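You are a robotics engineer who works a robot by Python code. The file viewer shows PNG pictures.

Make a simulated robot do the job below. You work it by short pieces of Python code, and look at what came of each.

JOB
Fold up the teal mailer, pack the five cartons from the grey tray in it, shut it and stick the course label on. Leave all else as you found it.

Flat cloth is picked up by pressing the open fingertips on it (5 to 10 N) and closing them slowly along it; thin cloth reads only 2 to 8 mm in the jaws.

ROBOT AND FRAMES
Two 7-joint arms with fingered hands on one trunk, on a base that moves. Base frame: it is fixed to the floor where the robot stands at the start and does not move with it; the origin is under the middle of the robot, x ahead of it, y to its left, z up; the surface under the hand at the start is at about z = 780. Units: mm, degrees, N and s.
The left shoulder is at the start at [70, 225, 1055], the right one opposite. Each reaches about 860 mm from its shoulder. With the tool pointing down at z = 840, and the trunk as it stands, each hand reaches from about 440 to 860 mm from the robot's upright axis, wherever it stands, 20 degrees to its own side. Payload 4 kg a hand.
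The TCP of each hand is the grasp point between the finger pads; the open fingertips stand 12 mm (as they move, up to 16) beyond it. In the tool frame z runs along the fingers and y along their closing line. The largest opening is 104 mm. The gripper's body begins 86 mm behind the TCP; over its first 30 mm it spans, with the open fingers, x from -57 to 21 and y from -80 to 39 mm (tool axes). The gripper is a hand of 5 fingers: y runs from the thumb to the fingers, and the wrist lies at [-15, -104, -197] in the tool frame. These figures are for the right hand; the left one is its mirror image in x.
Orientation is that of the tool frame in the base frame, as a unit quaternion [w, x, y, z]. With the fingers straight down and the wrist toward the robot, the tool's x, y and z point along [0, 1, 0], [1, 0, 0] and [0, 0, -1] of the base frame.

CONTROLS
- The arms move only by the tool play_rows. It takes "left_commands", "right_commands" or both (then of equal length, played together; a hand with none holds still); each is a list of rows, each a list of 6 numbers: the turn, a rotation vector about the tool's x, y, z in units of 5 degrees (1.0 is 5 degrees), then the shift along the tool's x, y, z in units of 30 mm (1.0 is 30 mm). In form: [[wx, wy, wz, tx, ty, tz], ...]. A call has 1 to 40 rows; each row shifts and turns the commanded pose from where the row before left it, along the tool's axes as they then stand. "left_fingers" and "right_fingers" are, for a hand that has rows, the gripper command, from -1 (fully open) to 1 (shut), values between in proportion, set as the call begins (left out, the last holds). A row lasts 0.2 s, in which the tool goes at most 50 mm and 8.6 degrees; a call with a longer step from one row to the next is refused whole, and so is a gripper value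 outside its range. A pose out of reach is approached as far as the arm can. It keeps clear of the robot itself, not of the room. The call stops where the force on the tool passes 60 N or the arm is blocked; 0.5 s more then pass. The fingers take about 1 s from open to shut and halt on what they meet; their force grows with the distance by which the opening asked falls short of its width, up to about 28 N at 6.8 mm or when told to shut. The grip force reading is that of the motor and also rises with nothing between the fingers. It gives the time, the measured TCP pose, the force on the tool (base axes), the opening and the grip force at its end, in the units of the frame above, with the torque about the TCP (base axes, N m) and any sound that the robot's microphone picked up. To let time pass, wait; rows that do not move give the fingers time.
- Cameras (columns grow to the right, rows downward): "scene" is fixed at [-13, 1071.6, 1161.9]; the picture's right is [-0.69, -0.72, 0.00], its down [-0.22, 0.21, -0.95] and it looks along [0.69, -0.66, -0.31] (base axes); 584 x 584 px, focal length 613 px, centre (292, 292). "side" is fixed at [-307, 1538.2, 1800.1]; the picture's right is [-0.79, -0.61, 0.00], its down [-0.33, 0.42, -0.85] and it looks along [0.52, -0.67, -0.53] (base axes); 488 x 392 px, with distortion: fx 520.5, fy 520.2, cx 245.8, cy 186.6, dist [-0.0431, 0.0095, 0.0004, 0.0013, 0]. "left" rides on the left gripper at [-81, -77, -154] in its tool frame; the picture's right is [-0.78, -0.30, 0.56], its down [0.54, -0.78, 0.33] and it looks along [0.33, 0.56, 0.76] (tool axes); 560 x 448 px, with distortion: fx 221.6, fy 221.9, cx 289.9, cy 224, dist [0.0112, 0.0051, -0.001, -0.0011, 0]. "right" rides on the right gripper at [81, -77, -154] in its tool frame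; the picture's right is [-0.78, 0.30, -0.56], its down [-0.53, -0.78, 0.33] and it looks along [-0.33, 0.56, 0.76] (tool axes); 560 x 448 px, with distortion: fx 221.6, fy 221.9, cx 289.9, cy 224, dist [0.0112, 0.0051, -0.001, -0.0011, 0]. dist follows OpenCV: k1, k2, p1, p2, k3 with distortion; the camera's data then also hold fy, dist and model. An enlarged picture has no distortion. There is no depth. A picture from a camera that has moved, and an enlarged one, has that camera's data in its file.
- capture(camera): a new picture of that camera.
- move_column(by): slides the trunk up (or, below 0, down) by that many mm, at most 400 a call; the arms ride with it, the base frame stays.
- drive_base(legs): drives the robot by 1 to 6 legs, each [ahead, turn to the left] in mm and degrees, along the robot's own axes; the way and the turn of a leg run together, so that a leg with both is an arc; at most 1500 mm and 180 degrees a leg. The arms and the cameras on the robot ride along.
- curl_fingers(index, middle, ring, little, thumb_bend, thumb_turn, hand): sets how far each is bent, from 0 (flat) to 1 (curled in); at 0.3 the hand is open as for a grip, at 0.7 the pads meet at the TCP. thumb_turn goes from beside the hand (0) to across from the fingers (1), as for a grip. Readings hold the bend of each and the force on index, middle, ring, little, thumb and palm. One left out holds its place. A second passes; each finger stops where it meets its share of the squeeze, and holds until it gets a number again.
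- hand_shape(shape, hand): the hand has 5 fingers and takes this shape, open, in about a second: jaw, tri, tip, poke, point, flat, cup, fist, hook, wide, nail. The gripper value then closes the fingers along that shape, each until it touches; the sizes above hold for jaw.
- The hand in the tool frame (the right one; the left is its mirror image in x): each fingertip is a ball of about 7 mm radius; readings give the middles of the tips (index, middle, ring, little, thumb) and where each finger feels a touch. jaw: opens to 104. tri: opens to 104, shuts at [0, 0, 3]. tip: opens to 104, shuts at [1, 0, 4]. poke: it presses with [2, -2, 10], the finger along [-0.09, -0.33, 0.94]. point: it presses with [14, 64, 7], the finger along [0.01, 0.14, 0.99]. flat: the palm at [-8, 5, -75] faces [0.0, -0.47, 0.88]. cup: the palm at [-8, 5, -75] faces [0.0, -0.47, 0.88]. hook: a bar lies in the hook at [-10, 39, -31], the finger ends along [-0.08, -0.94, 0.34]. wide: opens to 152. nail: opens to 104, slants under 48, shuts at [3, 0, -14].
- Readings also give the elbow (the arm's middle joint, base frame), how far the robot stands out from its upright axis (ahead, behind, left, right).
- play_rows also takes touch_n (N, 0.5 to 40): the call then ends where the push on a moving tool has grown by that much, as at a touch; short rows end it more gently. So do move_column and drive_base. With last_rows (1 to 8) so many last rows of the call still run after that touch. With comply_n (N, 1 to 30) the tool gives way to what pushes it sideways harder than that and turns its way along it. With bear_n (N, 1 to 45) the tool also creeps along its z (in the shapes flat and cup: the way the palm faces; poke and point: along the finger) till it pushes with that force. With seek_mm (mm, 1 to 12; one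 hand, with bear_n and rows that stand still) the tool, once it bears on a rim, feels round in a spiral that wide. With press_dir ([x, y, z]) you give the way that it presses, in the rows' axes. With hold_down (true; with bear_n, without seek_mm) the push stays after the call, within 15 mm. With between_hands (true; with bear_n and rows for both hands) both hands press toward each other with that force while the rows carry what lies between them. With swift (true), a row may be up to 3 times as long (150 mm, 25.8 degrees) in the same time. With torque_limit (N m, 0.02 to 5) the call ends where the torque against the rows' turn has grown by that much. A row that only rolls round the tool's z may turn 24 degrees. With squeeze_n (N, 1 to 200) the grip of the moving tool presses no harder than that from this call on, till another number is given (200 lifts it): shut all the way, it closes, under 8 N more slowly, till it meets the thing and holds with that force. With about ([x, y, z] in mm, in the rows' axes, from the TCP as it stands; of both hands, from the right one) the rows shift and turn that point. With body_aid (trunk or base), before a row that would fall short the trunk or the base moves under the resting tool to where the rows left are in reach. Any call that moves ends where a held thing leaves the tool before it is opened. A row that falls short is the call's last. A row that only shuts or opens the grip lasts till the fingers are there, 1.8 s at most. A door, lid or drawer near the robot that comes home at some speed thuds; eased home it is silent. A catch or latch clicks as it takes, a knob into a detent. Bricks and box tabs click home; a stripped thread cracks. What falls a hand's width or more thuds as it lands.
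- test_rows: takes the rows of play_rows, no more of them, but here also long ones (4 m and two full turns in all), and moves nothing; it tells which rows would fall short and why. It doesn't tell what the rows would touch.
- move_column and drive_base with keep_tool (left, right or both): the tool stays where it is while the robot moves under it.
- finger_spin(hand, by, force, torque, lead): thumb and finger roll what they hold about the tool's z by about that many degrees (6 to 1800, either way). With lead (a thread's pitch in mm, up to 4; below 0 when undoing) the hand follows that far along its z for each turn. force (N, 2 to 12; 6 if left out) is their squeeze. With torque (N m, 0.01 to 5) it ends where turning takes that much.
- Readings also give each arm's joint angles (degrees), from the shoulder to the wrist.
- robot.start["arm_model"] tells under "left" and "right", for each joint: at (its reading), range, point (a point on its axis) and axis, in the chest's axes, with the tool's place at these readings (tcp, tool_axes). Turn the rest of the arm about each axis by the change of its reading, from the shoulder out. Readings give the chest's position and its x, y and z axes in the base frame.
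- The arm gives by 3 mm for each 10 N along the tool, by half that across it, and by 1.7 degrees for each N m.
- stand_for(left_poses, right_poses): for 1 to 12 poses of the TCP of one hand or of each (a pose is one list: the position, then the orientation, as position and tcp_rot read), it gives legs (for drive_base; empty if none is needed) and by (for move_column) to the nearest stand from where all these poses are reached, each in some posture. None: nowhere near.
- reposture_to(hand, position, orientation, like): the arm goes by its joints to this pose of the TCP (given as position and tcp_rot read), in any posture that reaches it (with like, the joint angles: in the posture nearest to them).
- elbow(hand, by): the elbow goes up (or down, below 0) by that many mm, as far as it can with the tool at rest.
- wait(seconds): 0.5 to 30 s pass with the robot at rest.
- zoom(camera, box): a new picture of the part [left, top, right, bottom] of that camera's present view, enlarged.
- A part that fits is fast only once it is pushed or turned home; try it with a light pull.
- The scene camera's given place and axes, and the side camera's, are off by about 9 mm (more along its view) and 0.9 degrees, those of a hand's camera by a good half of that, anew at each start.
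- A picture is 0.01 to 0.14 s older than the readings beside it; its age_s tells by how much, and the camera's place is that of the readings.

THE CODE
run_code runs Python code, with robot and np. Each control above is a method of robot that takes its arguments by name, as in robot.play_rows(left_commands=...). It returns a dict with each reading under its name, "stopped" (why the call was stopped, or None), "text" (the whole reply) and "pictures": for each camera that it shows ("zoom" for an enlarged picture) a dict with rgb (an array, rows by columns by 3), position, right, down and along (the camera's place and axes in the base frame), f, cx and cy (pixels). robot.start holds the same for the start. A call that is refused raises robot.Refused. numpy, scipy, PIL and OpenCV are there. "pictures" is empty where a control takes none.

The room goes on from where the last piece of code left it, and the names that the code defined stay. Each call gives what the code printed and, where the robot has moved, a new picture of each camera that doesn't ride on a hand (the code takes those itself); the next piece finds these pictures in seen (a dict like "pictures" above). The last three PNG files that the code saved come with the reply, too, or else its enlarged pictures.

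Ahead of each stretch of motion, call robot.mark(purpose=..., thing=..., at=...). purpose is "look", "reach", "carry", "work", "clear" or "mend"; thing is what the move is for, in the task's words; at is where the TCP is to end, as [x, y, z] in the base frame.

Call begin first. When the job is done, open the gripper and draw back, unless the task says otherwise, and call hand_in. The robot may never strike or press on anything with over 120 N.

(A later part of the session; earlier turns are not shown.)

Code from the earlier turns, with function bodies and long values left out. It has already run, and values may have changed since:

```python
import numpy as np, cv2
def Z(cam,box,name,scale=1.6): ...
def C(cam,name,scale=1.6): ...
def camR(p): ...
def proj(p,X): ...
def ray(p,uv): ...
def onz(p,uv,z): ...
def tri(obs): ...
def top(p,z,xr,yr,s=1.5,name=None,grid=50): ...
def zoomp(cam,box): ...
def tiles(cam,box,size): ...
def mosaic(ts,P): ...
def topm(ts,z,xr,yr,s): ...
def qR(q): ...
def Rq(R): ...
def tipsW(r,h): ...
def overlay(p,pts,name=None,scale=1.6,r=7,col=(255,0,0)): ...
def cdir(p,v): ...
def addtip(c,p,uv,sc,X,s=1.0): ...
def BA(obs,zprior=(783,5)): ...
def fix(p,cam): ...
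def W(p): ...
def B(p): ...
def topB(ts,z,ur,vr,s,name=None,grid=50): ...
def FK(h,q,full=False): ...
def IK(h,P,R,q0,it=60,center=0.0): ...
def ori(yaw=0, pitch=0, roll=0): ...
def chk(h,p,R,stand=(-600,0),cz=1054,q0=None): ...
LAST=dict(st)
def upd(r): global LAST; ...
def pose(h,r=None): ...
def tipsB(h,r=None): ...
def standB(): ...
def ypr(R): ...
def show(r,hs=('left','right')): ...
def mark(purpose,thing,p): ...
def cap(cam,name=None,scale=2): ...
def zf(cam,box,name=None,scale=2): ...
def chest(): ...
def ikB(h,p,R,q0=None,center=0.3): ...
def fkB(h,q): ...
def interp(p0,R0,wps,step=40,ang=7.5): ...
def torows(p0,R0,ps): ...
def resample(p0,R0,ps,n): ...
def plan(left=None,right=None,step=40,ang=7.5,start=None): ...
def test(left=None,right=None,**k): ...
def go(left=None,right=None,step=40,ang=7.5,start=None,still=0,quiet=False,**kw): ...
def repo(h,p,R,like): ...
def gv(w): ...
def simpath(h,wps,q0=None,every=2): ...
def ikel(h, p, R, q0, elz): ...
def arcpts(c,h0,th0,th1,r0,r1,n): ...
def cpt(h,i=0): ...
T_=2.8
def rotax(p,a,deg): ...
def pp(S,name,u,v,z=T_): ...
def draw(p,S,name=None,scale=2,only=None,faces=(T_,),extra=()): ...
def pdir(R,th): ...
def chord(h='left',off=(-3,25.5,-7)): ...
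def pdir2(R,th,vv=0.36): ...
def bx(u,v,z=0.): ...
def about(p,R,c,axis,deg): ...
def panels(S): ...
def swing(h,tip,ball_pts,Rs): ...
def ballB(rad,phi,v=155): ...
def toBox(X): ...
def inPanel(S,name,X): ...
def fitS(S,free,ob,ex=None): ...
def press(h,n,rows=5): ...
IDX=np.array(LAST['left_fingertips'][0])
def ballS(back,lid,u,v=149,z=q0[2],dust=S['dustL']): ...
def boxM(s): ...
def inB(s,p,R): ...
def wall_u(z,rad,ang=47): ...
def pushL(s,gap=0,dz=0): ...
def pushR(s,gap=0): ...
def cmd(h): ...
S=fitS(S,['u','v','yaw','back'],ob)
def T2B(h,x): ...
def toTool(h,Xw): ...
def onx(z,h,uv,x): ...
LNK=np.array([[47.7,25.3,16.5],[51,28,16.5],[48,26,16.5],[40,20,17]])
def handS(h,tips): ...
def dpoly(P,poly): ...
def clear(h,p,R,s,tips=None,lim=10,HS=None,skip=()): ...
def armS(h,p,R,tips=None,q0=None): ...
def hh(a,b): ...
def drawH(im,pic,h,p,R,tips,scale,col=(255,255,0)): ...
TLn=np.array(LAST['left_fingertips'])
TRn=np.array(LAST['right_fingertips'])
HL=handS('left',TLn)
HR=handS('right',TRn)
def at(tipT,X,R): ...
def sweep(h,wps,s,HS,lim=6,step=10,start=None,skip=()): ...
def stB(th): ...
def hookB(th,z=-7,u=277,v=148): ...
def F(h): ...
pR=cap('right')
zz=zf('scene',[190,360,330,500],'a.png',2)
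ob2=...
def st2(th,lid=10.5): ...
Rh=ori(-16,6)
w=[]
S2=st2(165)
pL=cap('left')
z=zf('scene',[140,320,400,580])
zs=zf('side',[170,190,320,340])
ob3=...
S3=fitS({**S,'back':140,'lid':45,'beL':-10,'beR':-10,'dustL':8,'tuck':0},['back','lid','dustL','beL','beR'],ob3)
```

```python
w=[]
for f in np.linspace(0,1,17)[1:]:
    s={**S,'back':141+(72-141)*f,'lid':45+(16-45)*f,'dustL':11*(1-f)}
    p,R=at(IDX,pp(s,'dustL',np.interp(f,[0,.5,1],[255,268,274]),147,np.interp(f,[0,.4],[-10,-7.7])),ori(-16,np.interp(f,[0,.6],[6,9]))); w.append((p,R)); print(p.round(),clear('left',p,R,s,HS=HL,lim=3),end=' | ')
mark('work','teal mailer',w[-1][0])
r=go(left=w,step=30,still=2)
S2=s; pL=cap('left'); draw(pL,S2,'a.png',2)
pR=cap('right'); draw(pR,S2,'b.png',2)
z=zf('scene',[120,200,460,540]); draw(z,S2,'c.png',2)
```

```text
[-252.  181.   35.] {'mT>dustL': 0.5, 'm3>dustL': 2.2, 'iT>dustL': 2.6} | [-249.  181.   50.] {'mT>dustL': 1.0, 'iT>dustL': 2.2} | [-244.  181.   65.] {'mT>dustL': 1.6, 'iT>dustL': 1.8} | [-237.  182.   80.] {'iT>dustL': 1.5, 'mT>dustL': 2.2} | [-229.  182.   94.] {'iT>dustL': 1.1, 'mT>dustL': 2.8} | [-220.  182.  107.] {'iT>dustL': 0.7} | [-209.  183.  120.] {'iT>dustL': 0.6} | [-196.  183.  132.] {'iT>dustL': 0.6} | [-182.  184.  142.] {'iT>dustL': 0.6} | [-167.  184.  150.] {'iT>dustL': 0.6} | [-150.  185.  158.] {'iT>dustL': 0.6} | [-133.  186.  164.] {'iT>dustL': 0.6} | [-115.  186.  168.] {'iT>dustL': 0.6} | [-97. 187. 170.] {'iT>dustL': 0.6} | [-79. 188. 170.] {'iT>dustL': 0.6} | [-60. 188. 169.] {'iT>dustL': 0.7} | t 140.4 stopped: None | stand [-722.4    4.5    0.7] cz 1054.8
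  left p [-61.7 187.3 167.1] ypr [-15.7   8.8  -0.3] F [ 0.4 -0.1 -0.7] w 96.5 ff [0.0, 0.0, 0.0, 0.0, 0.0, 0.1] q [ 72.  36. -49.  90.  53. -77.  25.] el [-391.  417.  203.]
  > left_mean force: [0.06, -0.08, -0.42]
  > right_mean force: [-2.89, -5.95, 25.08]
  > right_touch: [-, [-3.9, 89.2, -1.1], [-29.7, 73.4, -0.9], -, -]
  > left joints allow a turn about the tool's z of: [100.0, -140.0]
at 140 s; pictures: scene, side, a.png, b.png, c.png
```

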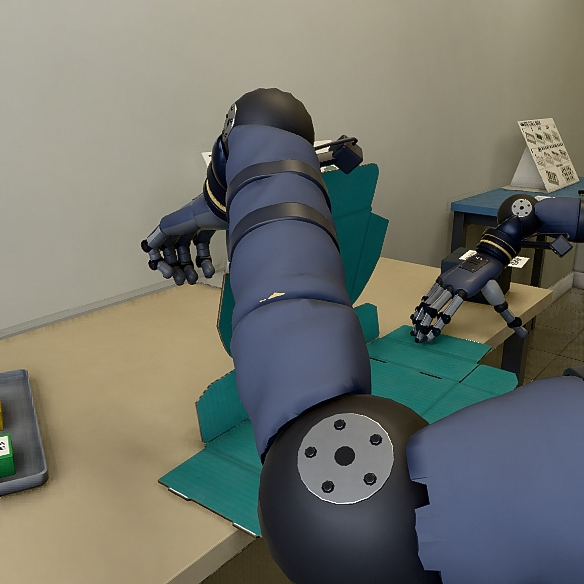

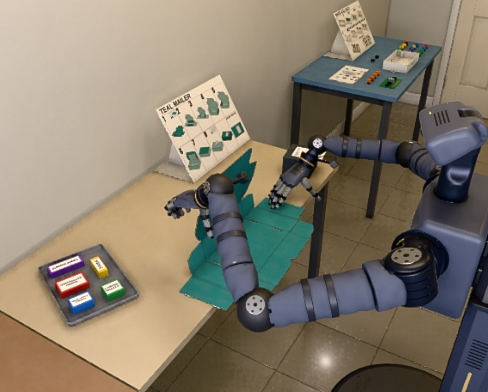

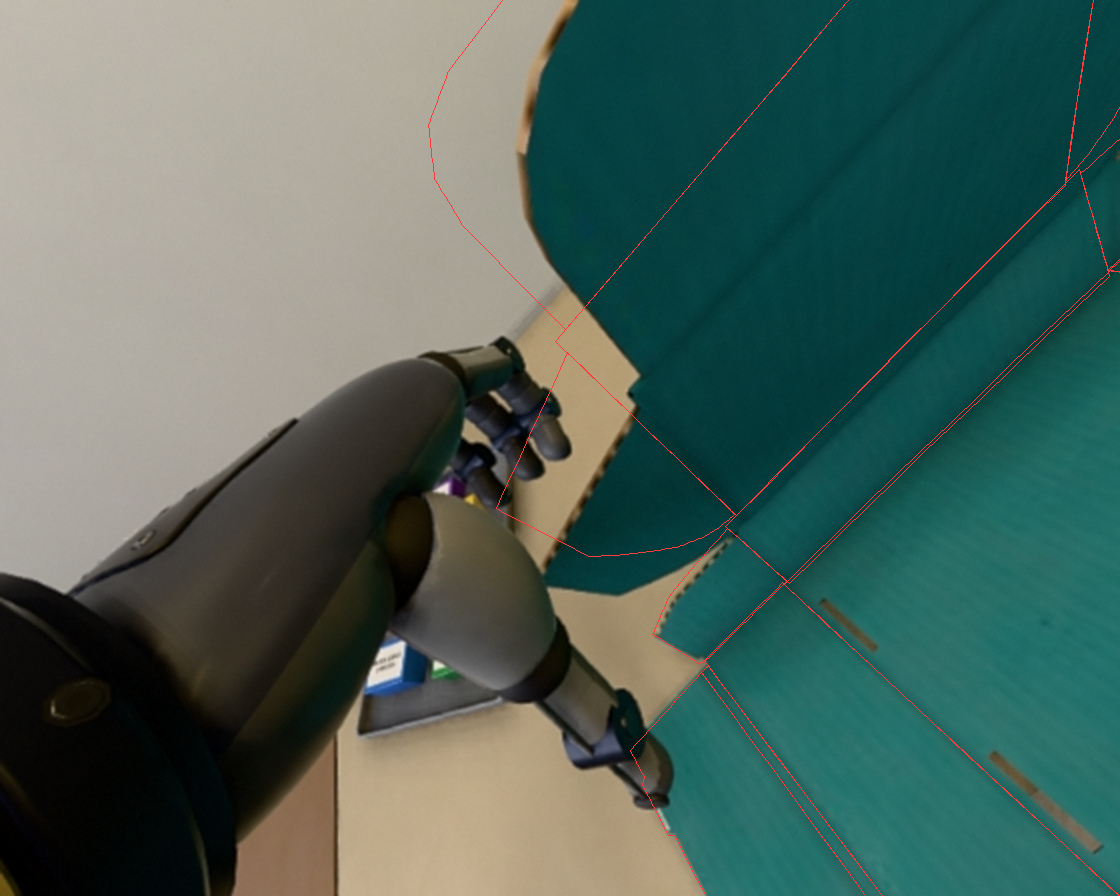

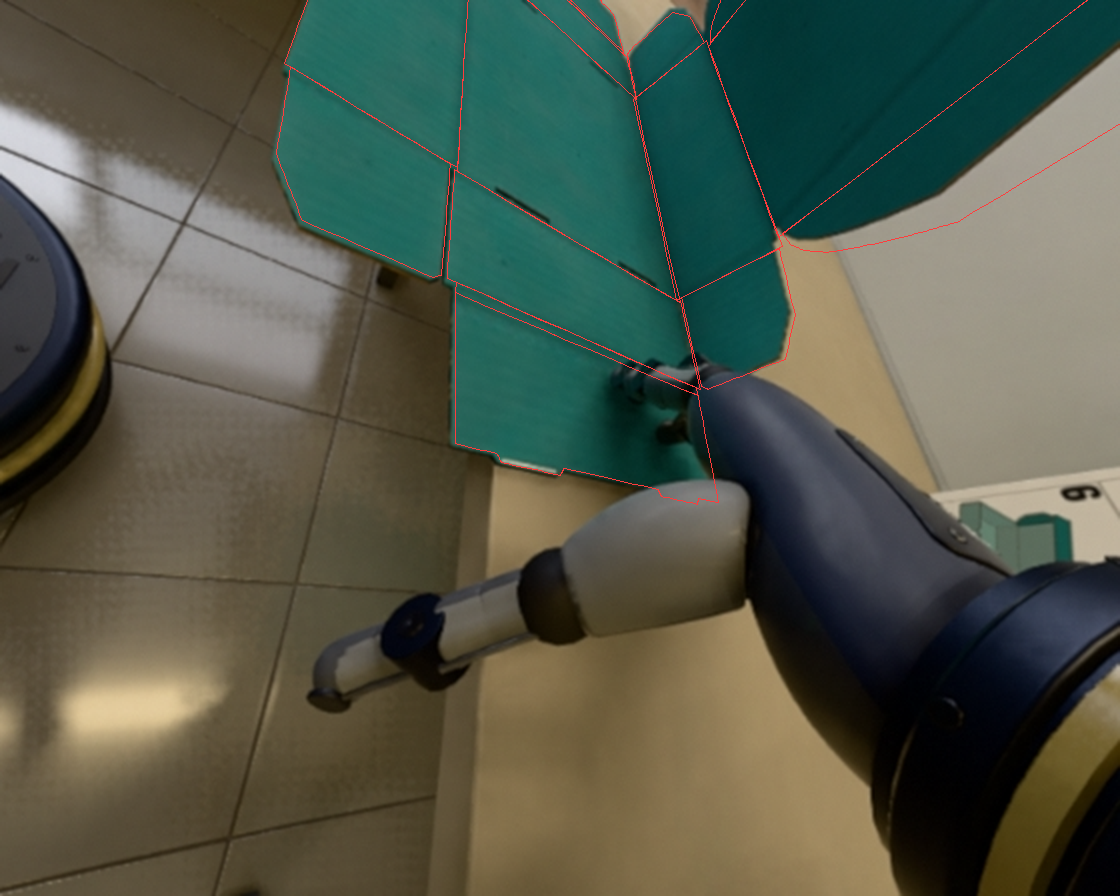

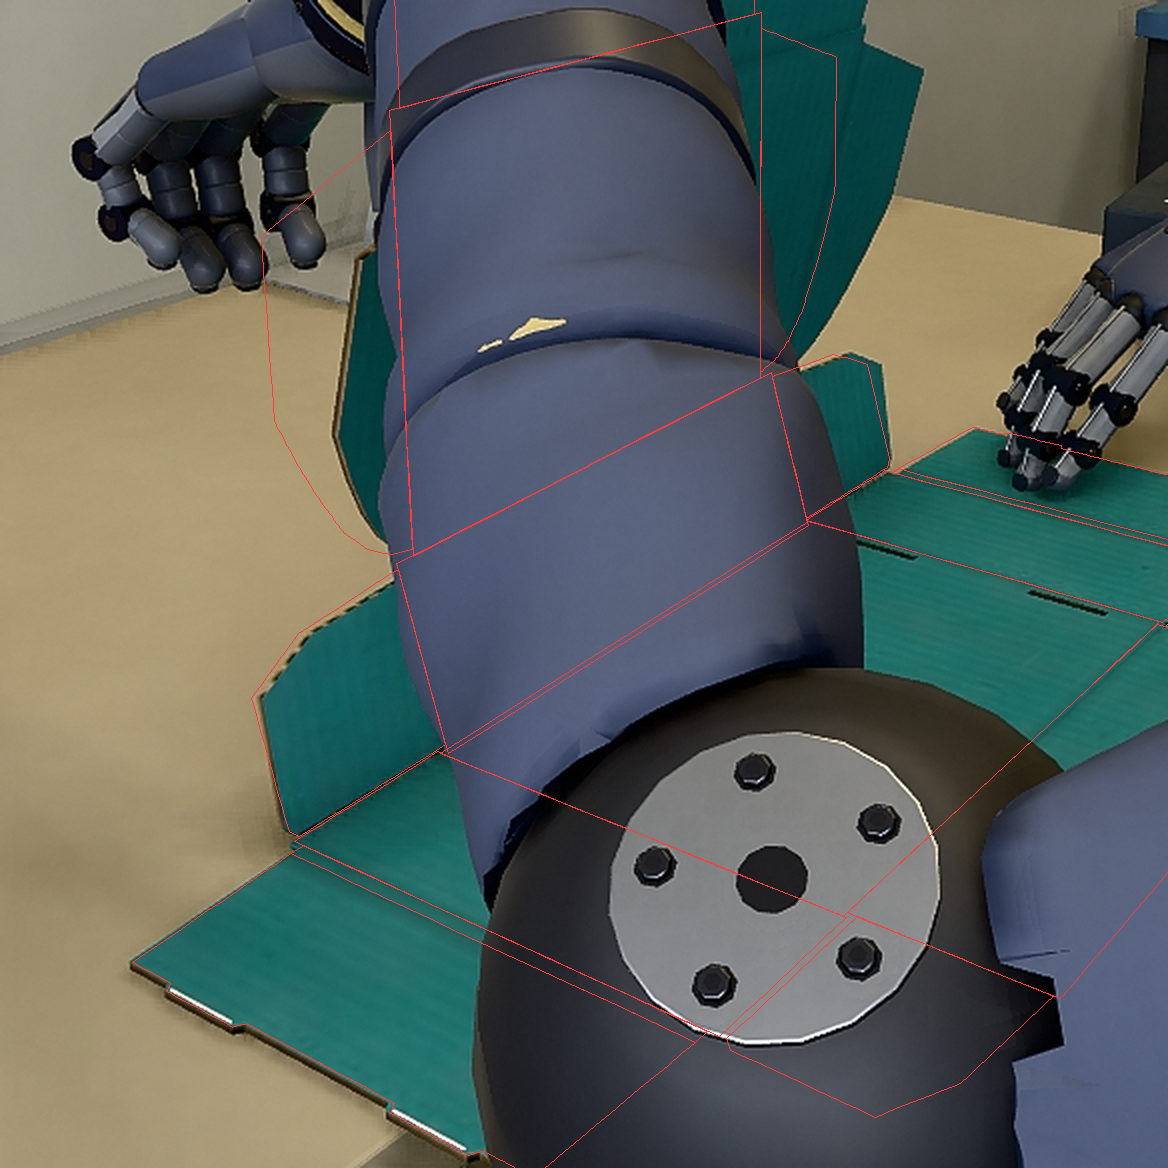

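```python
ob=[(pL,2,(543,584),'dustL',283,176.5),(pL,2,(618,595),'dustL',222,176.5),(pL,2,(630,393),'lid',311.5,114.5),(z,2,(922,68),'dustR',283,-176.5),(z,2,(338,432),'dustL',222,176.5),
(z,2,(263,697),'beL',134.2,200),(pL,2,(660,633),'beL',134.2,200),(z,2,(850,352),'beR',146.2,-174),(pR,2,(778,232),'back',152.2,-123),(pL,2,(727,528),'back',152.2,123),
(z,2,(131,962),'inL',75.5,273),(pR,2,(452,444),'inR',-75.5,-273),(pL,2,(1101,849),'base',-60,117),(pL,2,(820,602),'base',60,121)]
S=fitS({**S,'back':72,'lid':28,'dustL':0},['u','v','yaw','back','lid','dustL'],ob)
draw(pL,S,'a.png',2); print(clear('left',*pose('left'),S,lim=25))
```

```text
{'u': -142.62, 'v': 19.15, 'yaw': 2.09, 'back': 78.23, 'lid': 23.35, 'dustL': 2.97} res [0.8 0.8 1.2 1.7 2.  0.3 2.9 1.  4.1 4.2 1.4 1.4 2.  0.9] []
{}
at 140 s; pictures: a.png
```

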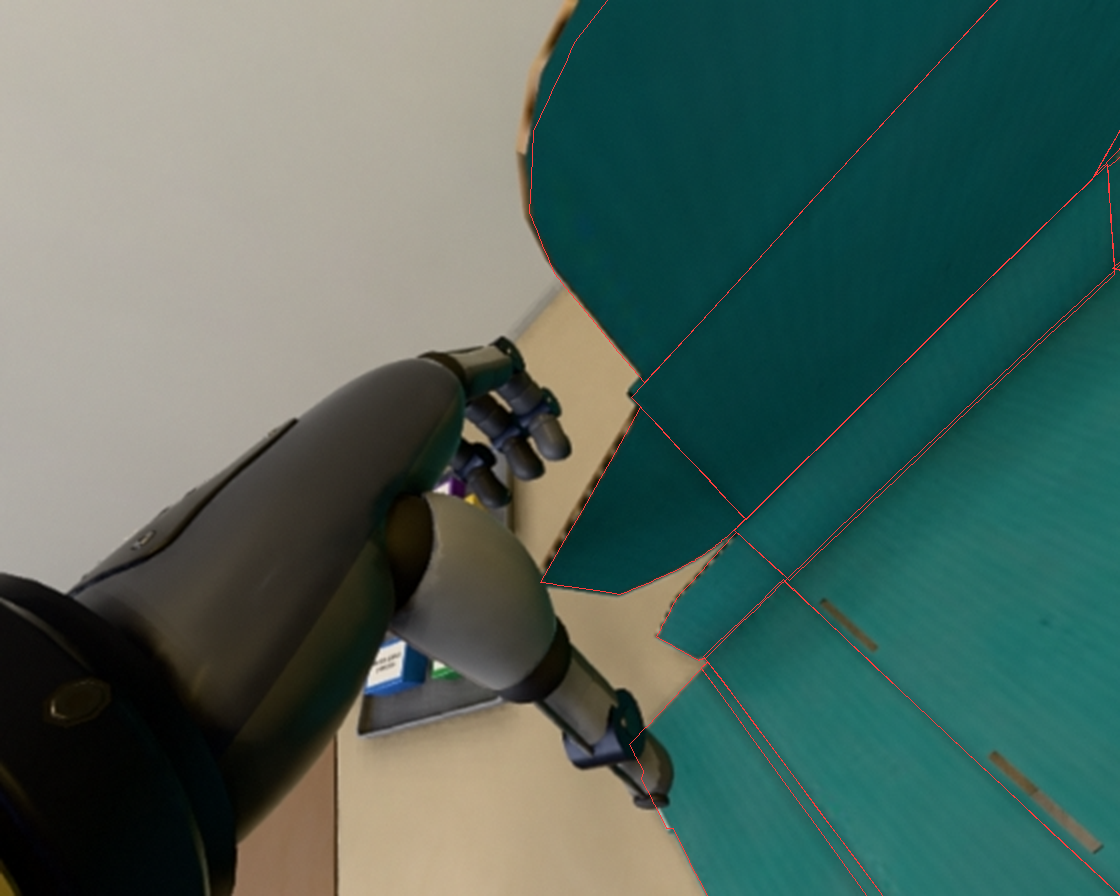

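```python
S.update(back=77,lid=24.5,dustL=3)
JR=np.array([[6,59,3],[-11,59,4],[-28,60,0],[-43,57,-19],[0,-60,2.]]); JL=JR*[-1,1,1]
HJ={'left':handS('left',JL),'right':handS('right',JR)}
def dpan(HS,p,R,s,k):
    N,C,r=HS; X=p+C@R.T; M,poly=panels(s)[k]; d=dpoly((X-M[:3,3])@M[:3,:3],poly)-r; i=d.argmin(); return d[i],N[i],(np.linalg.inv(M)@np.r_[X[i],1])[:3]
def touchpose(HS,tipT,R,s,k,u,v,gap=0.,side=-1):
    """hand with tip near panel point (u,v) on the outer (side -1) or inner face, slid along the normal to first contact"""
    M=panels(s)[k][0]; n=M[:3,2]*side; p=pp(s,k,u,v,T_/2)+n*45-R@np.array(tipT,float)
    for _ in range(60):
        d=dpan(HS,p,R,s,k)[0]-gap
        if d<0.05: break
        p=p-n*d*.9
    return p,R
def ob_(yaw,pitch=0,roll=0): return ori(yaw+S['yaw'],pitch,roll)
holdR2=at(TRn[1],bx(32,-78,14),ob_(78,0))
def frontP(th,gap=0):
    R=ob_(np.interp(th,[0,138],[-22,-14]),np.interp(th,[0,45,90,138],[42,30,16,6]))
    return touchpose(HJ['left'],JL[1],R,{**S,'front':th},'front',np.interp(th,[0,60,138],[-139,-137,-136]),75,gap)
aR=armS('right',*holdR2,tips=TRn); print('hold',holdR2[0].round(),ikB('right',*holdR2)[:3])
for th in(0,10,20,35,50,70,90,110,125,138):
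    s={**S,'front':th}; p,R=frontP(th); q,e,a,pts=ikB('left',p,R,center=.05)
    d,n,x=dpan(HJ['left'],p,R,s,'front')
    print(th,p.round(),q.round(),round(e,1),n,x.round(),clear('left',p,R,s,HS=HJ['left'],lim=12,skip=[a+'>front' for a in HJ['left'][0]]),{k:v for k,v in clear('right',*holdR2,s,HS=HR,lim=15).items() if 'table' not in k and 'base' not in k},hh(armS('left',p,R,tips=JL),aR))
print(LAST['stands out'] if 'stands out' in LAST else [k for k in LAST])
```

```text
hold [-127. -133.   15.] (array([ 67.8,  36.4, -64.1,  75.5,  96.8, -71.5, -48.6]), np.float64(0.0031227274048233424), np.float64(0.002927064704696253))
0 [-332.   95.  -79.] [ -6.  44. -53. 129. -57. -42.  81.] 0.0 l2 [-157.  117.   -6.] {'l2>feL': 3.0, 'l1>feL': 6.4, 'l3>feL': 7.2} {'lT>back': 11.6, 'l3>back': 13.1, 'l2>back': 14.7} (209, 'iT', 'iT')
10 [-339.   94.  -61.] [ -1.  46. -58. 134. -49. -50.  76.] 0.0 l2 [-158.  115.   -5.] {'l2>feL': 4.6, 'l3>feL': 5.2, 'l1>feL': 12.0} {'lT>back': 11.6, 'l3>back': 13.1, 'l2>back': 14.7} (210, 'iT', 'iT')
20 [-343.   94.  -44.] [  4.  48. -62. 138. -42. -56.  72.] 0.0 l2 [-158.  113.   -5.] {'l2>feL': 6.2, 'l3>feL': 6.2} {'lT>back': 11.6, 'l3>back': 13.1, 'l2>back': 14.7} (209, 'iT', 'iT')
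35 [-340.   94.  -16.] [ 35.  51. -89. 141. -34. -72.  83.] 12.0 r2 [-156.   94.   -7.] {'l3>feL': 7.8, 'l2>feL': 9.6, 'lT>feL': 9.9} {'lT>back': 11.6, 'l3>back': 13.1, 'l2>back': 14.7} (203, 'iT', 'iT')
50 [-334.   94.    5.] [  76.   41. -123.  141.  -18.  -86.  105.] 28.2 r2 [-152.   92.   -8.] {'l3>feL': 9.8, 'lT>feL': 9.8} {'lT>back': 11.6, 'l3>back': 13.1, 'l2>back': 14.7} (197, 'iT', 'i3')
70 [-319.   95.   29.] [  99.   35. -127.  141.   10.  -78.  112.] 27.7 r2 [-155.   92.   -7.] {'lT>feL': 10.9} {'lT>back': 11.6, 'l3>back': 13.1, 'l2>back': 14.7} (184, 'iT', 'i2')
90 [-299.   95.   44.] [ 69.  45. -87. 141.  21. -84.  80.] 7.6 rT [-141.   91.   -7.] {} {'lT>back': 11.6, 'tT>feR': 12.8, 'l3>back': 13.1, 'l2>back': 14.7} (170, 'iT', 'i2')
110 [-278.   94.   49.] [ 52.  40. -63. 138.  24. -91.  64.] 0.0 rT [-142.   91.   -7.] {} {'t2>feR': 3.3, 'tT>feR': 5.0, 'lT>back': 11.6, 'l3>back': 13.1, 'l2>back': 14.7} (158, 'iT', 'i2')
125 [-263.   94.   47.] [ 54.  39. -63. 133.  29. -91.  63.] 0.0 rT [-142.   91.   -7.] {} {'t2>feR': -1.3, 'tT>feR': 4.9, 'lT>back': 11.6, 'l3>back': 13.1, 'l2>back': 14.7} (149, 'iT', 'i2')
138 [-252.   94.   42.] [ 56.  38. -63. 130.  32. -91.  62.] 0.0 rT [-142.   91.   -7.] {} {'t2>feR': 6.6, 'tT>feR': 9.2, 'lT>back': 11.6, 'l3>back': 13.1, 'l2>back': 14.7} (143, 'iT', 'i3')
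[738.0, 270.0, 489.0, 562.0]
at 140 s; pictures: none, as the robot has not moved
```

```python
holdR2=at(JR[1],bx(28,-72,13),ob_(80,-9))
def frontP(th,gap=0,v=45):
    R=ob_(np.interp(th,[0,70,138],[-36,-42,-40]),np.interp(th,[0,45,90,138],[42,28,14,4]),np.interp(th,[0,60],[0,0]))
    return touchpose(HJ['left'],JL[2],R,{**S,'front':th},'front',np.interp(th,[0,60,138],[-138,-135,-135]),v+20,gap)
aR=armS('right',*holdR2,tips=JR); print('hold',holdR2[0].round(),ikB('right',*holdR2)[:3])
q=None
for th in(0,10,20,35,50,70,90,110,125,138):
    s={**S,'front':th}; p,R=frontP(th); q,e,a,pts=ikB('left',p,R,q,center=.05)
    d,n,x=dpan(HJ['left'],p,R,s,'front')
    print(th,p.round(),q.round(),round(e,1),n,x.round(),inPanel(s,'front',p+R@JL[2]).round(),clear('left',p,R,s,HS=HJ['left'],lim=12,skip=[a+'>front' for a in HJ['left'][0]]),{k:v for k,v in clear('right',*holdR2,s,HS=HJ['right'],lim=15).items() if 'table' not in k and 'base' not in k},hh(armS('left',p,R,tips=JL),aR))
```

```text
hold [-131. -107.   26.] (array([ 75. ,  31.1, -71.7,  74.8,  93.4, -75.4, -42.1]), np.float64(0.0035024609052156396), np.float64(0.003138639709913931))
0 [-336.   81.  -82.] [-13.  42. -39. 127. -40. -19.  64.] 0.0 l2 [-157.   98.   -7.] [-138.   65.  -42.] {} {} (192, 'm2', 'iT')
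10 [-343.   83.  -65.] [ -7.  48. -45. 132. -33. -26.  62.] 0.0 l2 [-157.   95.   -6.] [-138.   65.  -38.] {} {} (193, 'mT', 'iT')
20 [-347.   84.  -48.] [ -1.  53. -50. 136. -24. -32.  58.] 0.0 l2 [-157.   91.   -6.] [-137.   65.  -34.] {} {} (193, 'm2', 'i2')
35 [-347.   87.  -23.] [ 10.  57. -55. 141. -10. -40.  54.] 0.8 l2 [-157.   88.   -6.] [-136.   65.  -29.] {} {} (188, 'm2', 'i2')
50 [-339.   90.    0.] [ 42.  63. -79. 141.  -1. -42.  64.] 10.3 l3 [-157.   85.   -6.] [-136.   65.  -23.] {} {} (179, 'm2', 'i1')
70 [-323.   94.   25.] [ 69.  62. -94. 141.  18. -45.  63.] 6.0 l3 [-156.   83.   -6.] [-135.   65.  -17.] {} {} (164, 'm2', 'i1')
90 [-302.   96.   40.] [ 76.  58. -92. 139.  34. -52.  57.] 0.0 lT [-153.   81.   -7.] [-135.   65.  -11.] {} {} (146, 'm2', 'i1')
110 [-280.   97.   44.] [ 79.  55. -90. 133.  44. -54.  52.] 0.0 rT [-135.   65.   -7.] [-135.   65.   -7.] {} {} (131, 'm2', 'i1')
125 [-267.   97.   43.] [ 80.  53. -89. 129.  50. -56.  48.] 0.0 rT [-135.   65.   -7.] [-135.   65.   -7.] {} {} (122, 'm2', 'i1')
138 [-257.   97.   39.] [ 80.  50. -88. 126.  53. -58.  45.] 0.0 rT [-135.   65.   -7.] [-135.   65.   -7.] {} {} (116, 'm2', 'i1')
at 140 s; pictures: none, as the robot has not moved
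```

```python
def frontP(th,gap=0,v=45):
    R=ob_(np.interp(th,[0,70,138],[-28,-32,-32]),np.interp(th,[0,40,90,138],[40,20,8,4]),np.interp(th,[0,60,138],[-12,-8,0]))
    return touchpose(HJ['left'],JL[2],R,{**S,'front':th},'front',np.interp(th,[0,60,138],[-139,-134,-135]),v,gap)
q=None
for th in(0,10,20,35,50,70,90,110,125,138):
    s={**S,'front':th}; p,R=frontP(th); q,e,a,pts=ikB('left',p,R,q,center=.05)
    d,n,x=dpan(HJ['left'],p,R,s,'front')
    print(th,p.round(),q.round(),round(e,1),n,x.round(),[inPanel(s,'front',p+R@JL[i])[::2].round() for i in range(4)],clear('left',p,R,s,HS=HJ['left'],lim=12,skip=[a+'>front' for a in HJ['left'][0]]),hh(armS('left',p,R,tips=JL),aR))
```

```text
0 [-340.   56.  -77.] [-10.  41. -42. 127. -32. -21.  64.] 0.0 l1 [-158.   85.   -7.] [array([-158.,  -40.]), array([-148.,  -44.]), array([-139.,  -43.]), array([-141.,  -33.])] {} (181, 'm2', 'iT')
10 [-348.   58.  -60.] [ -2.  46. -49. 133. -22. -32.  62.] 0.0 l2 [-157.   80.   -7.] [array([-157.,  -41.]), array([-147.,  -43.]), array([-138.,  -40.]), array([-141.,  -29.])] {} (182, 'm2', 'iT')
20 [-353.   59.  -42.] [  5.  49. -53. 138. -12. -42.  58.] 0.0 l2 [-157.   76.   -7.] [array([-156.,  -42.]), array([-145.,  -42.]), array([-137.,  -37.]), array([-142.,  -26.])] {} (181, 'm2', 'i2')
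35 [-354.   61.  -15.] [ 35.  54. -75. 141.  -0. -52.  69.] 9.8 l2 [-157.   71.   -6.] [array([-153.,  -43.]), array([-143.,  -40.]), array([-136.,  -34.]), array([-143.,  -22.])] {} (176, 'm2', 'i2')
50 [-348.   63.    9.] [  77.   52. -108.  141.   10.  -53.   87.] 14.2 l2 [-157.   67.   -6.] [array([-148.,  -42.]), array([-140.,  -37.]), array([-135.,  -29.]), array([-145.,  -17.])] {} (167, 'm2', 'i1')
70 [-328.   65.   34.] [  86.   51. -105.  141.   27.  -57.   82.] 3.7 l3 [-154.   64.   -7.] [array([-142.,  -36.]), array([-135.,  -28.]), array([-134.,  -19.]), array([-148.,  -10.])] {} (148, 'm2', 'i1')
90 [-304.   66.   48.] [  89.   48. -101.  137.   40.  -59.   75.] 0.0 lT [-151.   62.   -7.] [array([-134.,  -30.]), array([-132.,  -21.]), array([-134.,  -11.]), array([-151.,   -7.])] {} (129, 'm2', 'i1')
110 [-281.   67.   49.] [ 89.  46. -98. 132.  44. -60.  70.] 0.0 rT [-135.   45.   -7.] [array([-127.,  -24.]), array([-128.,  -15.]), array([-135.,   -7.]), array([-153.,   -9.])] {} (112, 'm2', 'i1')
125 [-268.   68.   45.] [ 87.  44. -96. 129.  46. -62.  66.] 0.0 rT [-135.   45.   -7.] [array([-122.,  -21.]), array([-126.,  -13.]), array([-135.,   -7.]), array([-152.,  -14.])] {} (103, 'm2', 'i1')
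138 [-257.   68.   39.] [ 86.  43. -95. 126.  47. -63.  64.] 0.0 rT [-135.   45.   -7.] [array([-119.,  -17.]), array([-125.,  -10.]), array([-135.,   -7.]), array([-151.,  -18.])] {} (97, 'm2', 'i1')
at 140 s; pictures: none, as the robot has not moved
```

```python
LNK[3]=[36.5,18,14.3]; LNK[1]=[50,27,16]; LNK[2]=[47.5,25,16]
HJ={'left':handS('left',JL),'right':handS('right',JR)}; HL=handS('left',TLn); HR=handS('right',TRn)
def frontP(th,gap=0,v=35):
    R=ob_(np.interp(th,[0,70,138],[-24,-32,-32]),np.interp(th,[0,40,90,138],[42,22,8,4]),np.interp(th,[0,60,138],[10,6,0]))
    return touchpose(HJ['left'],JL[2],R,{**S,'front':th},'front',np.interp(th,[0,60,138],[-139,-134,-135]),v,gap)
q=None
for th in(0,10,20,35,50,70,90,110,125,138):
    s={**S,'front':th}; p,R=frontP(th); q,e,a,pts=ikB('left',p,R,q,center=.05)
    d,n,x=dpan(HJ['left'],p,R,s,'front')
    print(th,p.round(),q.round(),round(e,1),n,x.round(),[list(inPanel(s,'front',p+R@JL[i])[::2].round().astype(int).tolist()) for i in range(4)],clear('left',p,R,s,HS=HJ['left'],lim=12,skip=[a+'>front' for a in HJ['left'][0]]),hh(armS('left',p,R,tips=JL),aR))
```

```text
0 [-331.   39.  -69.] [ 10.  34. -74. 126. -57. -66.  72.] 0.0 r2 [-158.   37.   -5.] [[-148, -33], [-142, -31], [-139, -26], [-149, -12]] {} (167, 'iT', 'iT')
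10 [-338.   41.  -52.] [ 11.  35. -72. 132. -47. -67.  63.] 0.0 r2 [-154.   36.   -8.] [[-147, -32], [-141, -29], [-138, -23], [-149, -9]] {} (167, 'iT', 'iT')
20 [-341.   44.  -37.] [ 12.  34. -69. 137. -36. -71.  55.] 0.0 l3 [-155.   53.   -7.] [[-146, -33], [-140, -29], [-137, -22], [-149, -9]] {} (168, 'iT', 'iT')
35 [-342.   47.  -13.] [ 24.  34. -71. 141. -18. -82.  52.] 5.3 l3 [-155.   52.   -7.] [[-143, -34], [-138, -29], [-136, -20], [-150, -8]] {} (163, 'm2', 'i2')
50 [-336.   51.    7.] [ 60.  37. -92. 141.   4. -87.  73.] 12.2 lT [-150.   51.   -7.] [[-139, -34], [-135, -27], [-135, -17], [-150, -7]] {} (154, 'm2', 'i1')
70 [-322.   55.   29.] [ 74.  40. -95. 141.  22. -80.  75.] 3.7 lT [-152.   50.   -7.] [[-134, -32], [-132, -24], [-134, -14], [-152, -7]] {} (140, 'm2', 'i1')
90 [-301.   56.   44.] [ 79.  41. -90. 137.  35. -76.  70.] 0.0 lT [-154.   50.   -7.] [[-129, -27], [-129, -18], [-134, -9], [-154, -7]] {} (122, 'm2', 'i1')
110 [-281.   57.   47.] [ 79.  41. -88. 132.  41. -73.  65.] 0.0 rT [-135.   35.   -7.] [[-124, -23], [-127, -14], [-135, -7], [-154, -11]] {} (106, 'm2', 'i1')
125 [-267.   58.   44.] [ 79.  41. -87. 129.  44. -70.  62.] 0.0 rT [-135.   35.   -7.] [[-121, -20], [-126, -12], [-135, -7], [-153, -15]] {} (97, 'm2', 'i1')
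138 [-257.   58.   39.] [ 78.  41. -87. 126.  46. -69.  60.] 0.0 rT [-135.   35.   -7.] [[-119, -17], [-125, -10], [-135, -7], [-151, -18]] {} (90, 'm2', 'i1')
at 140 s; pictures: none, as the robot has not moved
```

```python
def frontP(th,gap=0,v=35):
    R=ob_(np.interp(th,[0,70,138],[-24,-28,-30]),np.interp(th,[0,40,90,138],[42,24,8,4]),np.interp(th,[0,60,138],[14,12,4]))
    return touchpose(HJ['left'],JL[2],R,{**S,'front':th},'front',np.interp(th,[0,60,138],[-139,-133,-135]),v,gap)
for dz in(60,90):
  q=None; print('dz',dz)
  for th in(0,20,35,50,70,90,110,138):
    s={**S,'front':th}; p,R=frontP(th); q,e,a,pts=ikB('left',p-[0,0,dz],R,q,center=.05)
    print(th,p.round(),q.round(),round(e,1),dpan(HJ['left'],p,R,s,'front')[1])
  for nm,h,(p,R) in(('rear ear L','left',at(JL[0],bx(112,182,48),ob_(-50,0))),('side R lift','right',at(JR[1],bx(-65,-255,-12),ob_(10,42))),('side R 30','right',at(JR[1],bx(-30,-245,55),ob_(60,25))),('side R up','right',at(JR[1],bx(-5,-135,135),ob_(90,5))),('side R pinch','right',(bx(5,-122,30),ob_(90,0))),
       ('side L up','left',at(JL[1],bx(-5,135,135),ob_(-90,5))),('side L pinch','left',(bx(5,122,30),ob_(-90,0))),('rear ear R','right',at(JR[0],bx(112,-182,48),ob_(50,0)))):
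    q,e,a,pts=ikB(h,p-[0,0,dz],R,[65,40,-60,80,70,-70,-10],center=.1); print('  ',nm,q.round(),round(e,1),round(a,1))
print([j['range'] for j in robot.start['arm_model']['left']['joints']] if 'joints' in robot.start['arm_model']['left'] else robot.start['arm_model']['left'])
```

```text
dz 60
0 [-330.   39.  -70.] [  7.  30. -74. 114. -66. -64.  79.] 0.0 r2
20 [-339.   42.  -38.] [  7.  31. -70. 125. -49. -67.  61.] 0.0 l3
35 [-339.   45.  -16.] [  9.  30. -66. 131. -35. -73.  49.] 0.0 lT
50 [-333.   47.    4.] [ 12.  28. -62. 135. -23. -79.  41.] 0.0 lT
70 [-319.   50.   25.] [ 18.  25. -56. 135.  -8. -87.  34.] 0.0 lT
90 [-299.   52.   41.] [ 25.  22. -51. 132.   5. -93.  31.] 0.0 lT
110 [-281.   54.   44.] [ 28.  23. -49. 129.  12. -92.  30.] 0.0 rT
138 [-257.   56.   37.] [ 32.  24. -47. 123.  20. -88.  29.] 0.0 rT
   rear ear L [ 62.  40. -55.  70.  82. -64. -30.] 0.0 0.0
   side R lift [-21.  36. -12. 115. -38. -13.  68.] 0.0 0.0
   side R 30 [ 25.  63. -34.  92. 122. -49. -70.] 0.0 0.0
   side R up [ 68.  41. -55.  76. 106. -85. -61.] 0.0 0.0
   side R pinch [ 63.  29. -61.  68.  95. -76. -62.] 0.0 0.0
   side L up [ 66.  45. -54.  80. 106. -83. -58.] 0.0 0.0
   side L pinch [ 62.  32. -60.  72.  94. -75. -59.] 0.0 0.0
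   rear ear R [ 64.  36. -56.  65.  83. -65. -34.] 0.0 0.0
dz 90
0 [-330.   39.  -70.] [  4.  29. -72. 108. -71. -60.  83.] 0.0 r2
20 [-339.   42.  -38.] [  3.  30. -68. 120. -53. -62.  64.] 0.0 l3
35 [-339.   45.  -16.] [  6.  30. -65. 127. -38. -67.  52.] 0.0 lT
50 [-333.   47.    4.] [  9.  28. -62. 130. -26. -73.  43.] 0.0 lT
70 [-319.   50.   25.] [ 15.  26. -57. 132. -11. -81.  36.] 0.0 lT
90 [-299.   52.   41.] [ 22.  24. -53. 130.   2. -88.  31.] 0.0 lT
110 [-281.   54.   44.] [ 25.  24. -50. 127.   9. -86.  30.] 0.0 rT
138 [-257.   56.   37.] [ 28.  25. -48. 121.  17. -83.  29.] 0.0 rT
   rear ear L [ 59.  39. -56.  68.  82. -61. -32.] 0.0 0.0
   side R lift [-21.  30.  -9. 109. -37.  -6.  62.] 0.0 0.0
   side R 30 [ 23.  60. -34.  89. 122. -49. -73.] 0.0 0.0
   side R up [ 65.  40. -55.  75. 104. -83. -64.] 0.0 0.0
   side R pinch [ 61.  28. -61.  66.  94. -74. -65.] 0.0 0.0
   side L up [ 63.  44. -54.  80. 105. -81. -61.] 0.0 0.0
   side L pinch [ 59.  31. -60.  70.  93. -73. -61.] 0.0 0.0
   rear ear R [ 61.  35. -56.  63.  83. -62. -36.] 0.0 0.0
{'at': [7.89, 78.5, 42.8, 116.64, 86.76, -106.19, 19.36], 'range': [[-66.0, 170.0], [-23.0, 147.0], [-147.0, 147.0], [2.0, 144.0], [-164.0, 164.0], [-115.0, 115.0], [-172.0, 172.0]], 'point': [[69.8, 154.8, 0.1], [69.8, 224.8, 0.1], [72.6, 321.8, -19.4], [91.6, 550.9, -49.8], [152.9, 538.0, 29.7], [270.0, 470.9, 191.6], [303.1, 470.8, 147.7]], 'axis': [[0.0, -1.0, -0.0002], [0.9905, 0.0, 0.1375], [-0.0274, -0.98, 0.1973], [0.7719, -0.1461, -0.6188], [-0.5555, 0.3185, -0.7681], [-0.2653, -0.9433, -0.1993], [-0.6019, 0.0005, 0.7986]], 'slides': [False, False, False, False, False, False, False], 'tcp': [374.4, 455.8, -5.6], 'tool_axes': [[0.0006, 1.0, -0.0002], [1.0, -0.0006, 0.0001], [0.0001, -0.0002, -1.0]]}
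at 140 s; pictures: none, as the robot has not moved
```

```python
sweep('left',[(pose('left')[0]+[0,0,60],pose('left')[1])],S,HL,lim=15)
mark('clear','teal mailer',pose('left')[0]+[0,0,60])
r=upd(robot.move_column(by=60)); show(r)
r=upd(robot.hand_shape(shape='jaw',hand='left')); r=upd(robot.hand_shape(shape='jaw',hand='right')); show(r)
print(LAST['left_fingertips'],LAST['right_fingertips'],cmd('right')[0])
pL=cap('left'); pR=cap('right'); draw(pL,S,'a.png',2); draw(pR,S,'b.png',2)
```

```text
left sweep {}
t 141.7 stopped: None | stand [-722.4    4.5    0.7] cz 1116.6
  left p [-56.7 186.7 223.4] ypr [-15.7   8.4  -0.4] F [ 0.2  0.9 -0.5] w 96.5 ff [0.1, 0.0, 0.0, 0.1, 0.1, 0.1] q [ 72.  36. -50.  90.  54. -77.  26.] el [-392.  419.  265.]
  right p [-147.4 -278.6   36.4] ypr [69.9 -0.   0. ] F [-0.4 -0.3  0.5] w 148.9 ff [0.0, 0.0, 0.0, 0.1, 0.0, 0.0] q [ 61.  55. -63.  79. 103. -66. -55.] el [-467. -473.  247.]
t 143.8 stopped: None | stand [-722.4    4.5    0.7] cz 1116.5
  left p [-58.1 186.2 224.4] ypr [-15.7   8.4  -0.4] F [ 0.1  0.4 -0.3] w 97.9 ff [0.0, 0.1, 0.1, 0.1, 0.0, 0.1] q [ 72.  36. -50.  90.  54. -77.  26.] el [-392.  419.  265.]
  right p [-148.2 -278.4   37.2] ypr [69.9 -0.   0. ] F [-0.7 -0.7  0.1] w 96.1 ff [0.1, 0.0, 0.0, 0.0, 0.0, 0.0] q [ 61.  55. -63.  79. 103. -66. -55.] el [-467. -473.  247.]
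[[-6.4, 56.8, 3.2], [11.1, 58.5, 4.0], [28.1, 59.7, 0.2], [41.2, 55.3, -18.2], [-1.7, -60.5, 2.9]] [[5.0, 59.1, 2.8], [-10.9, 58.8, 3.8], [-28.4, 58.6, 0.4], [-42.3, 56.3, -19.3], [1.0, -59.3, 2.3]] [-147.9 -279.    37.5]
at 146 s; pictures: scene, side, a.png, b.png
```

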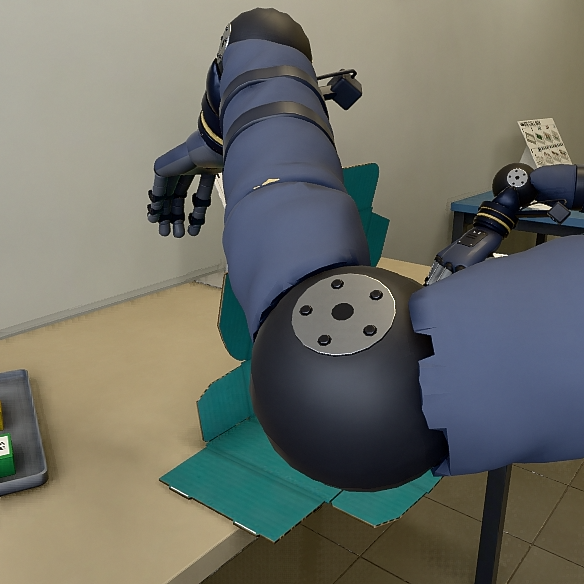

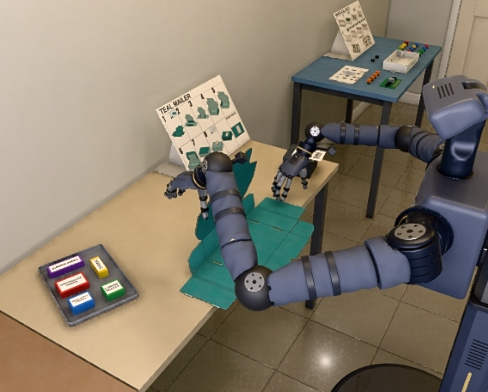

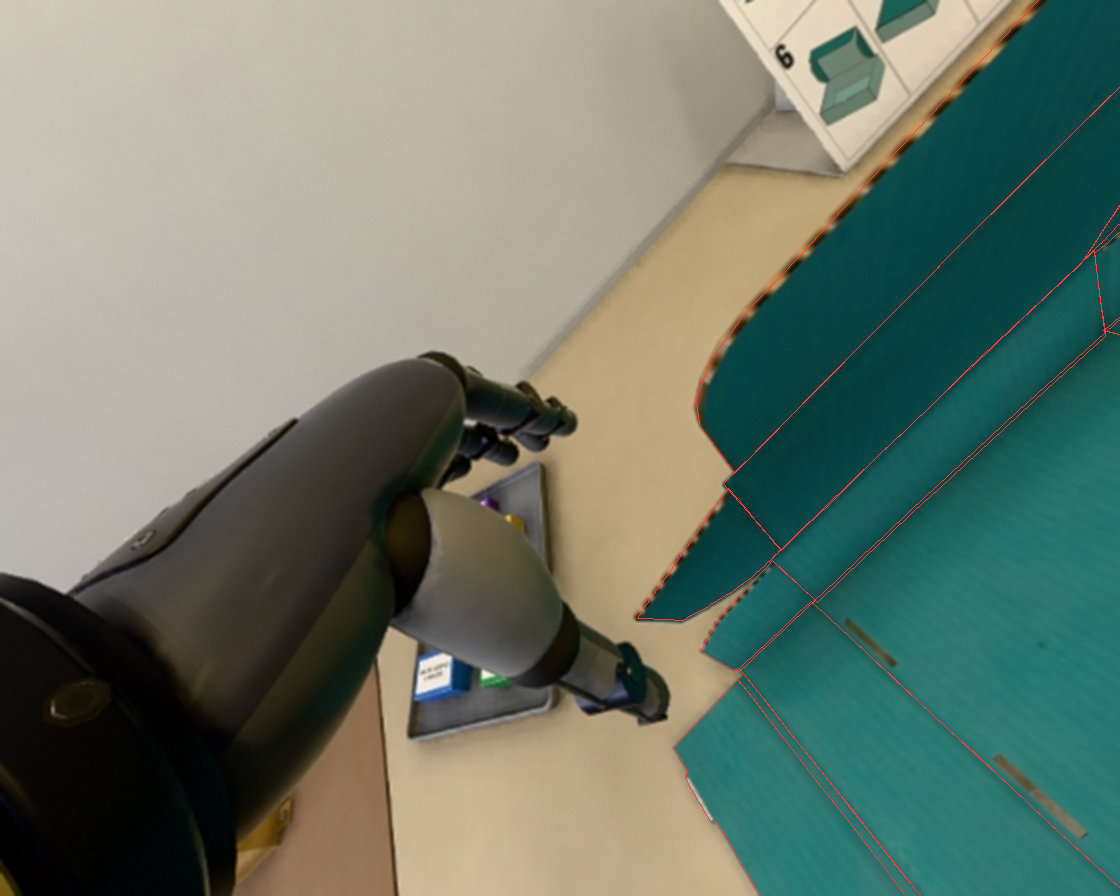

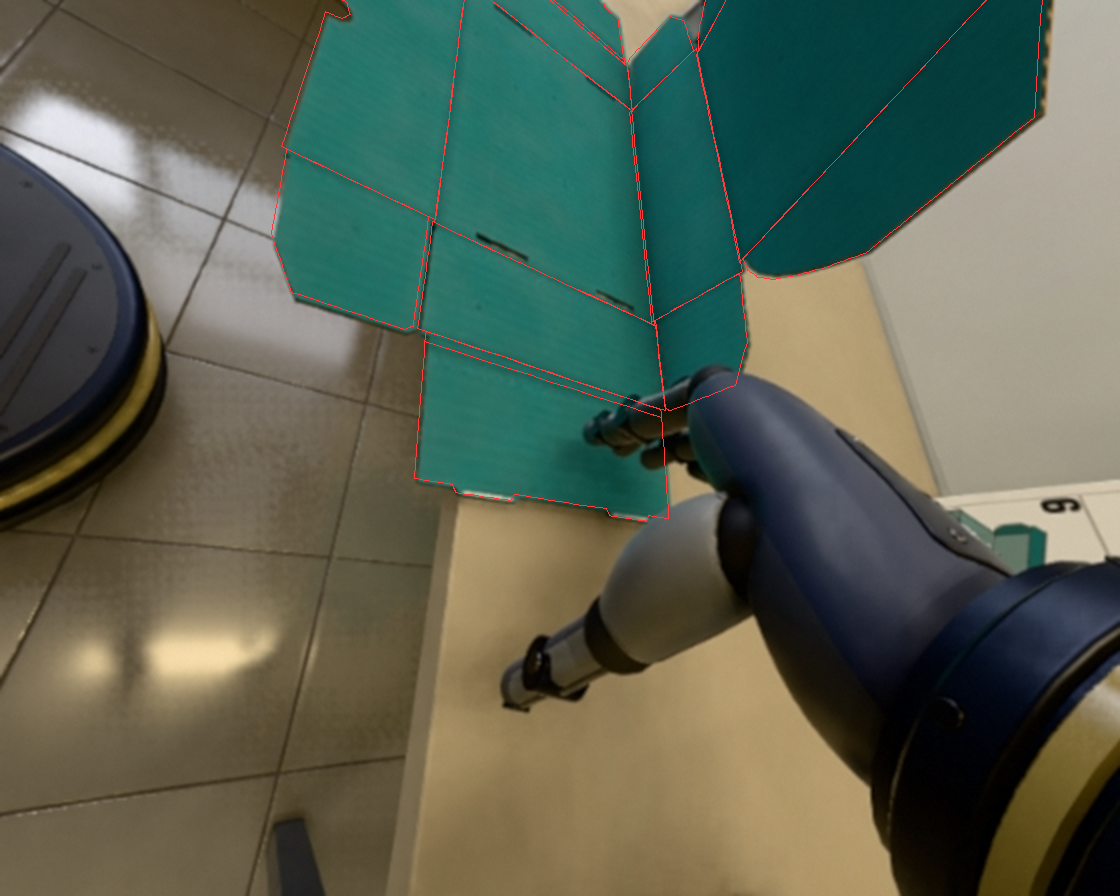

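```python
pf,Rf=frontP(0,gap=5)
wl=[(np.array([-135,205,222.]),ob_(-20,10)),(np.array([-250,150,130.]),ob_(-24,18,4)),(np.array([-335,80,20.]),ob_(-24,32,10)),(pf+[-24,4,22],Rf),(pf+[-12,2,2],Rf),(pf,Rf)]
sweep('left',wl,S,HJ['left'],lim=14)
wr=[(holdR2[0]+[-5,-50,18],ob_(78,-7)),(holdR2[0]+[0,0,2],holdR2[1])]
sweep('right',wr,S,HJ['right'],lim=14)
test(left=wl,right=wr,step=35)
arcF=[frontP(t) for t in np.linspace(0,138,24)]
print(robot.test_rows(**plan(left=wl+arcF[1:],step=400,ang=90))['text'])
```

```text
left sweep {'rT>front': (-2.3, '47/54'), 'mT>front': (-2.2, '46/54'), 'iT>front': (1.8, '46/54'), 'm3>front': (2.2, '47/54'), 'r3>front': (3.9, '48/54'), 'r2>front': (5.0, '54/54'), 'l3>front': (6.0, '54/54'), 'l2>front': (6.2, '54/54'), 'm2>front': (6.3, '54/54'), 'i3>front': (7.7, '46/54'), 'm1>front': (8.1, '54/54'), 'r1>front': (8.7, '54/54'), 'lT>front': (9.0, '51/54'), 'iT>dustL': (11.1, '10/54'), 'mT>dustL': (11.3, '10/54')}
right sweep {'mT>base': (5.2, '19/19'), 'iT>base': (6.2, '19/19'), 'mT>table': (8.0, '19/19'), 'rT>base': (9.0, '19/19'), 'iT>table': (9.0, '19/19'), 'm3>base': (10.8, '19/19'), 'rT>table': (11.8, '19/19'), 'i3>base': (12.7, '19/19'), 'm3>table': (13.6, '19/19')}
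rows 18 every row is in reach
left fingertips at the last pose, as now bent (base frame): [[304.0, 501.0, 739.0], [307.0, 517.0, 743.0], [307.0, 533.0, 749.0], [292.0, 547.0, 762.0], [220.0, 528.0, 662.0]]
right fingertips at the last pose, as now bent (base frame): [[474.0, 448.0, 795.0], [491.0, 452.0, 794.0], [508.0, 453.0, 798.0], [522.0, 453.0, 818.0], [479.0, 336.0, 815.0]]
every row is in reach
left fingertips at the last pose, as now bent (base frame): [[383.0, 517.0, 818.0], [391.0, 532.0, 819.0], [397.0, 548.0, 824.0], [396.0, 562.0, 843.0], [275.0, 563.0, 812.0]]
at 149 s; pictures: scene, side
```

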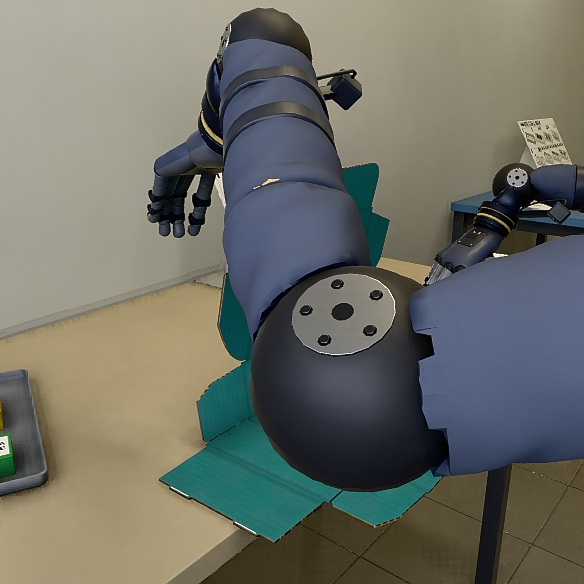

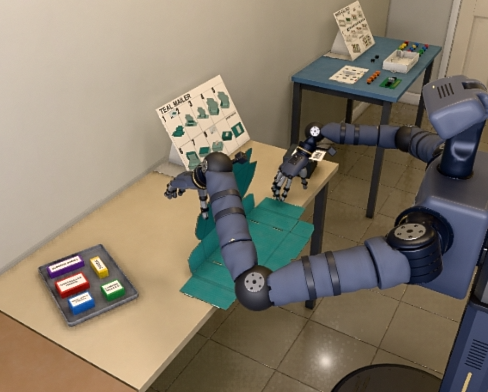

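```python
wl=[(np.array([-135,207,222.]),ob_(-20,10)),(np.array([-255,150,125.]),ob_(-24,18,4)),(np.array([-350,78,15.]),ob_(-24,32,10)),(pf+[-38,6,28],Rf),(pf+[-18,2,2],Rf),(pf,Rf)]
sweep('left',wl,S,HJ['left'],lim=9)
t=robot.test_rows(**plan(left=wl,right=wr,step=30))['text']; print(t[:80])
if t.startswith('every'):
    mark('reach','teal mailer',pf)
    r=go(left=wl,right=wr,step=30)
    mark('work','teal mailer',holdR2[0])
    r=press('right',22,6)
    pL=cap('left'); pR=cap('right'); draw(pL,S,'a.png',2); draw(pR,S,'b.png',2)
    print(clear('left',*pose('left'),S),LAST['right_fingertips'],r.get('right_still pressing with'))
```

```text
left sweep {'r2>front': (5.0, '56/56'), 'l3>front': (6.0, '56/56'), 'l2>front': (6.2, '56/56'), 'm2>front': (6.3, '56/56'), 'm1>front': (8.1, '56/56'), 'r1>front': (8.7, '56/56')}
left hand would fall short: row 12 (row 12: joint 4 at its end (1 is at the shou
at 151 s; pictures: scene, side
```

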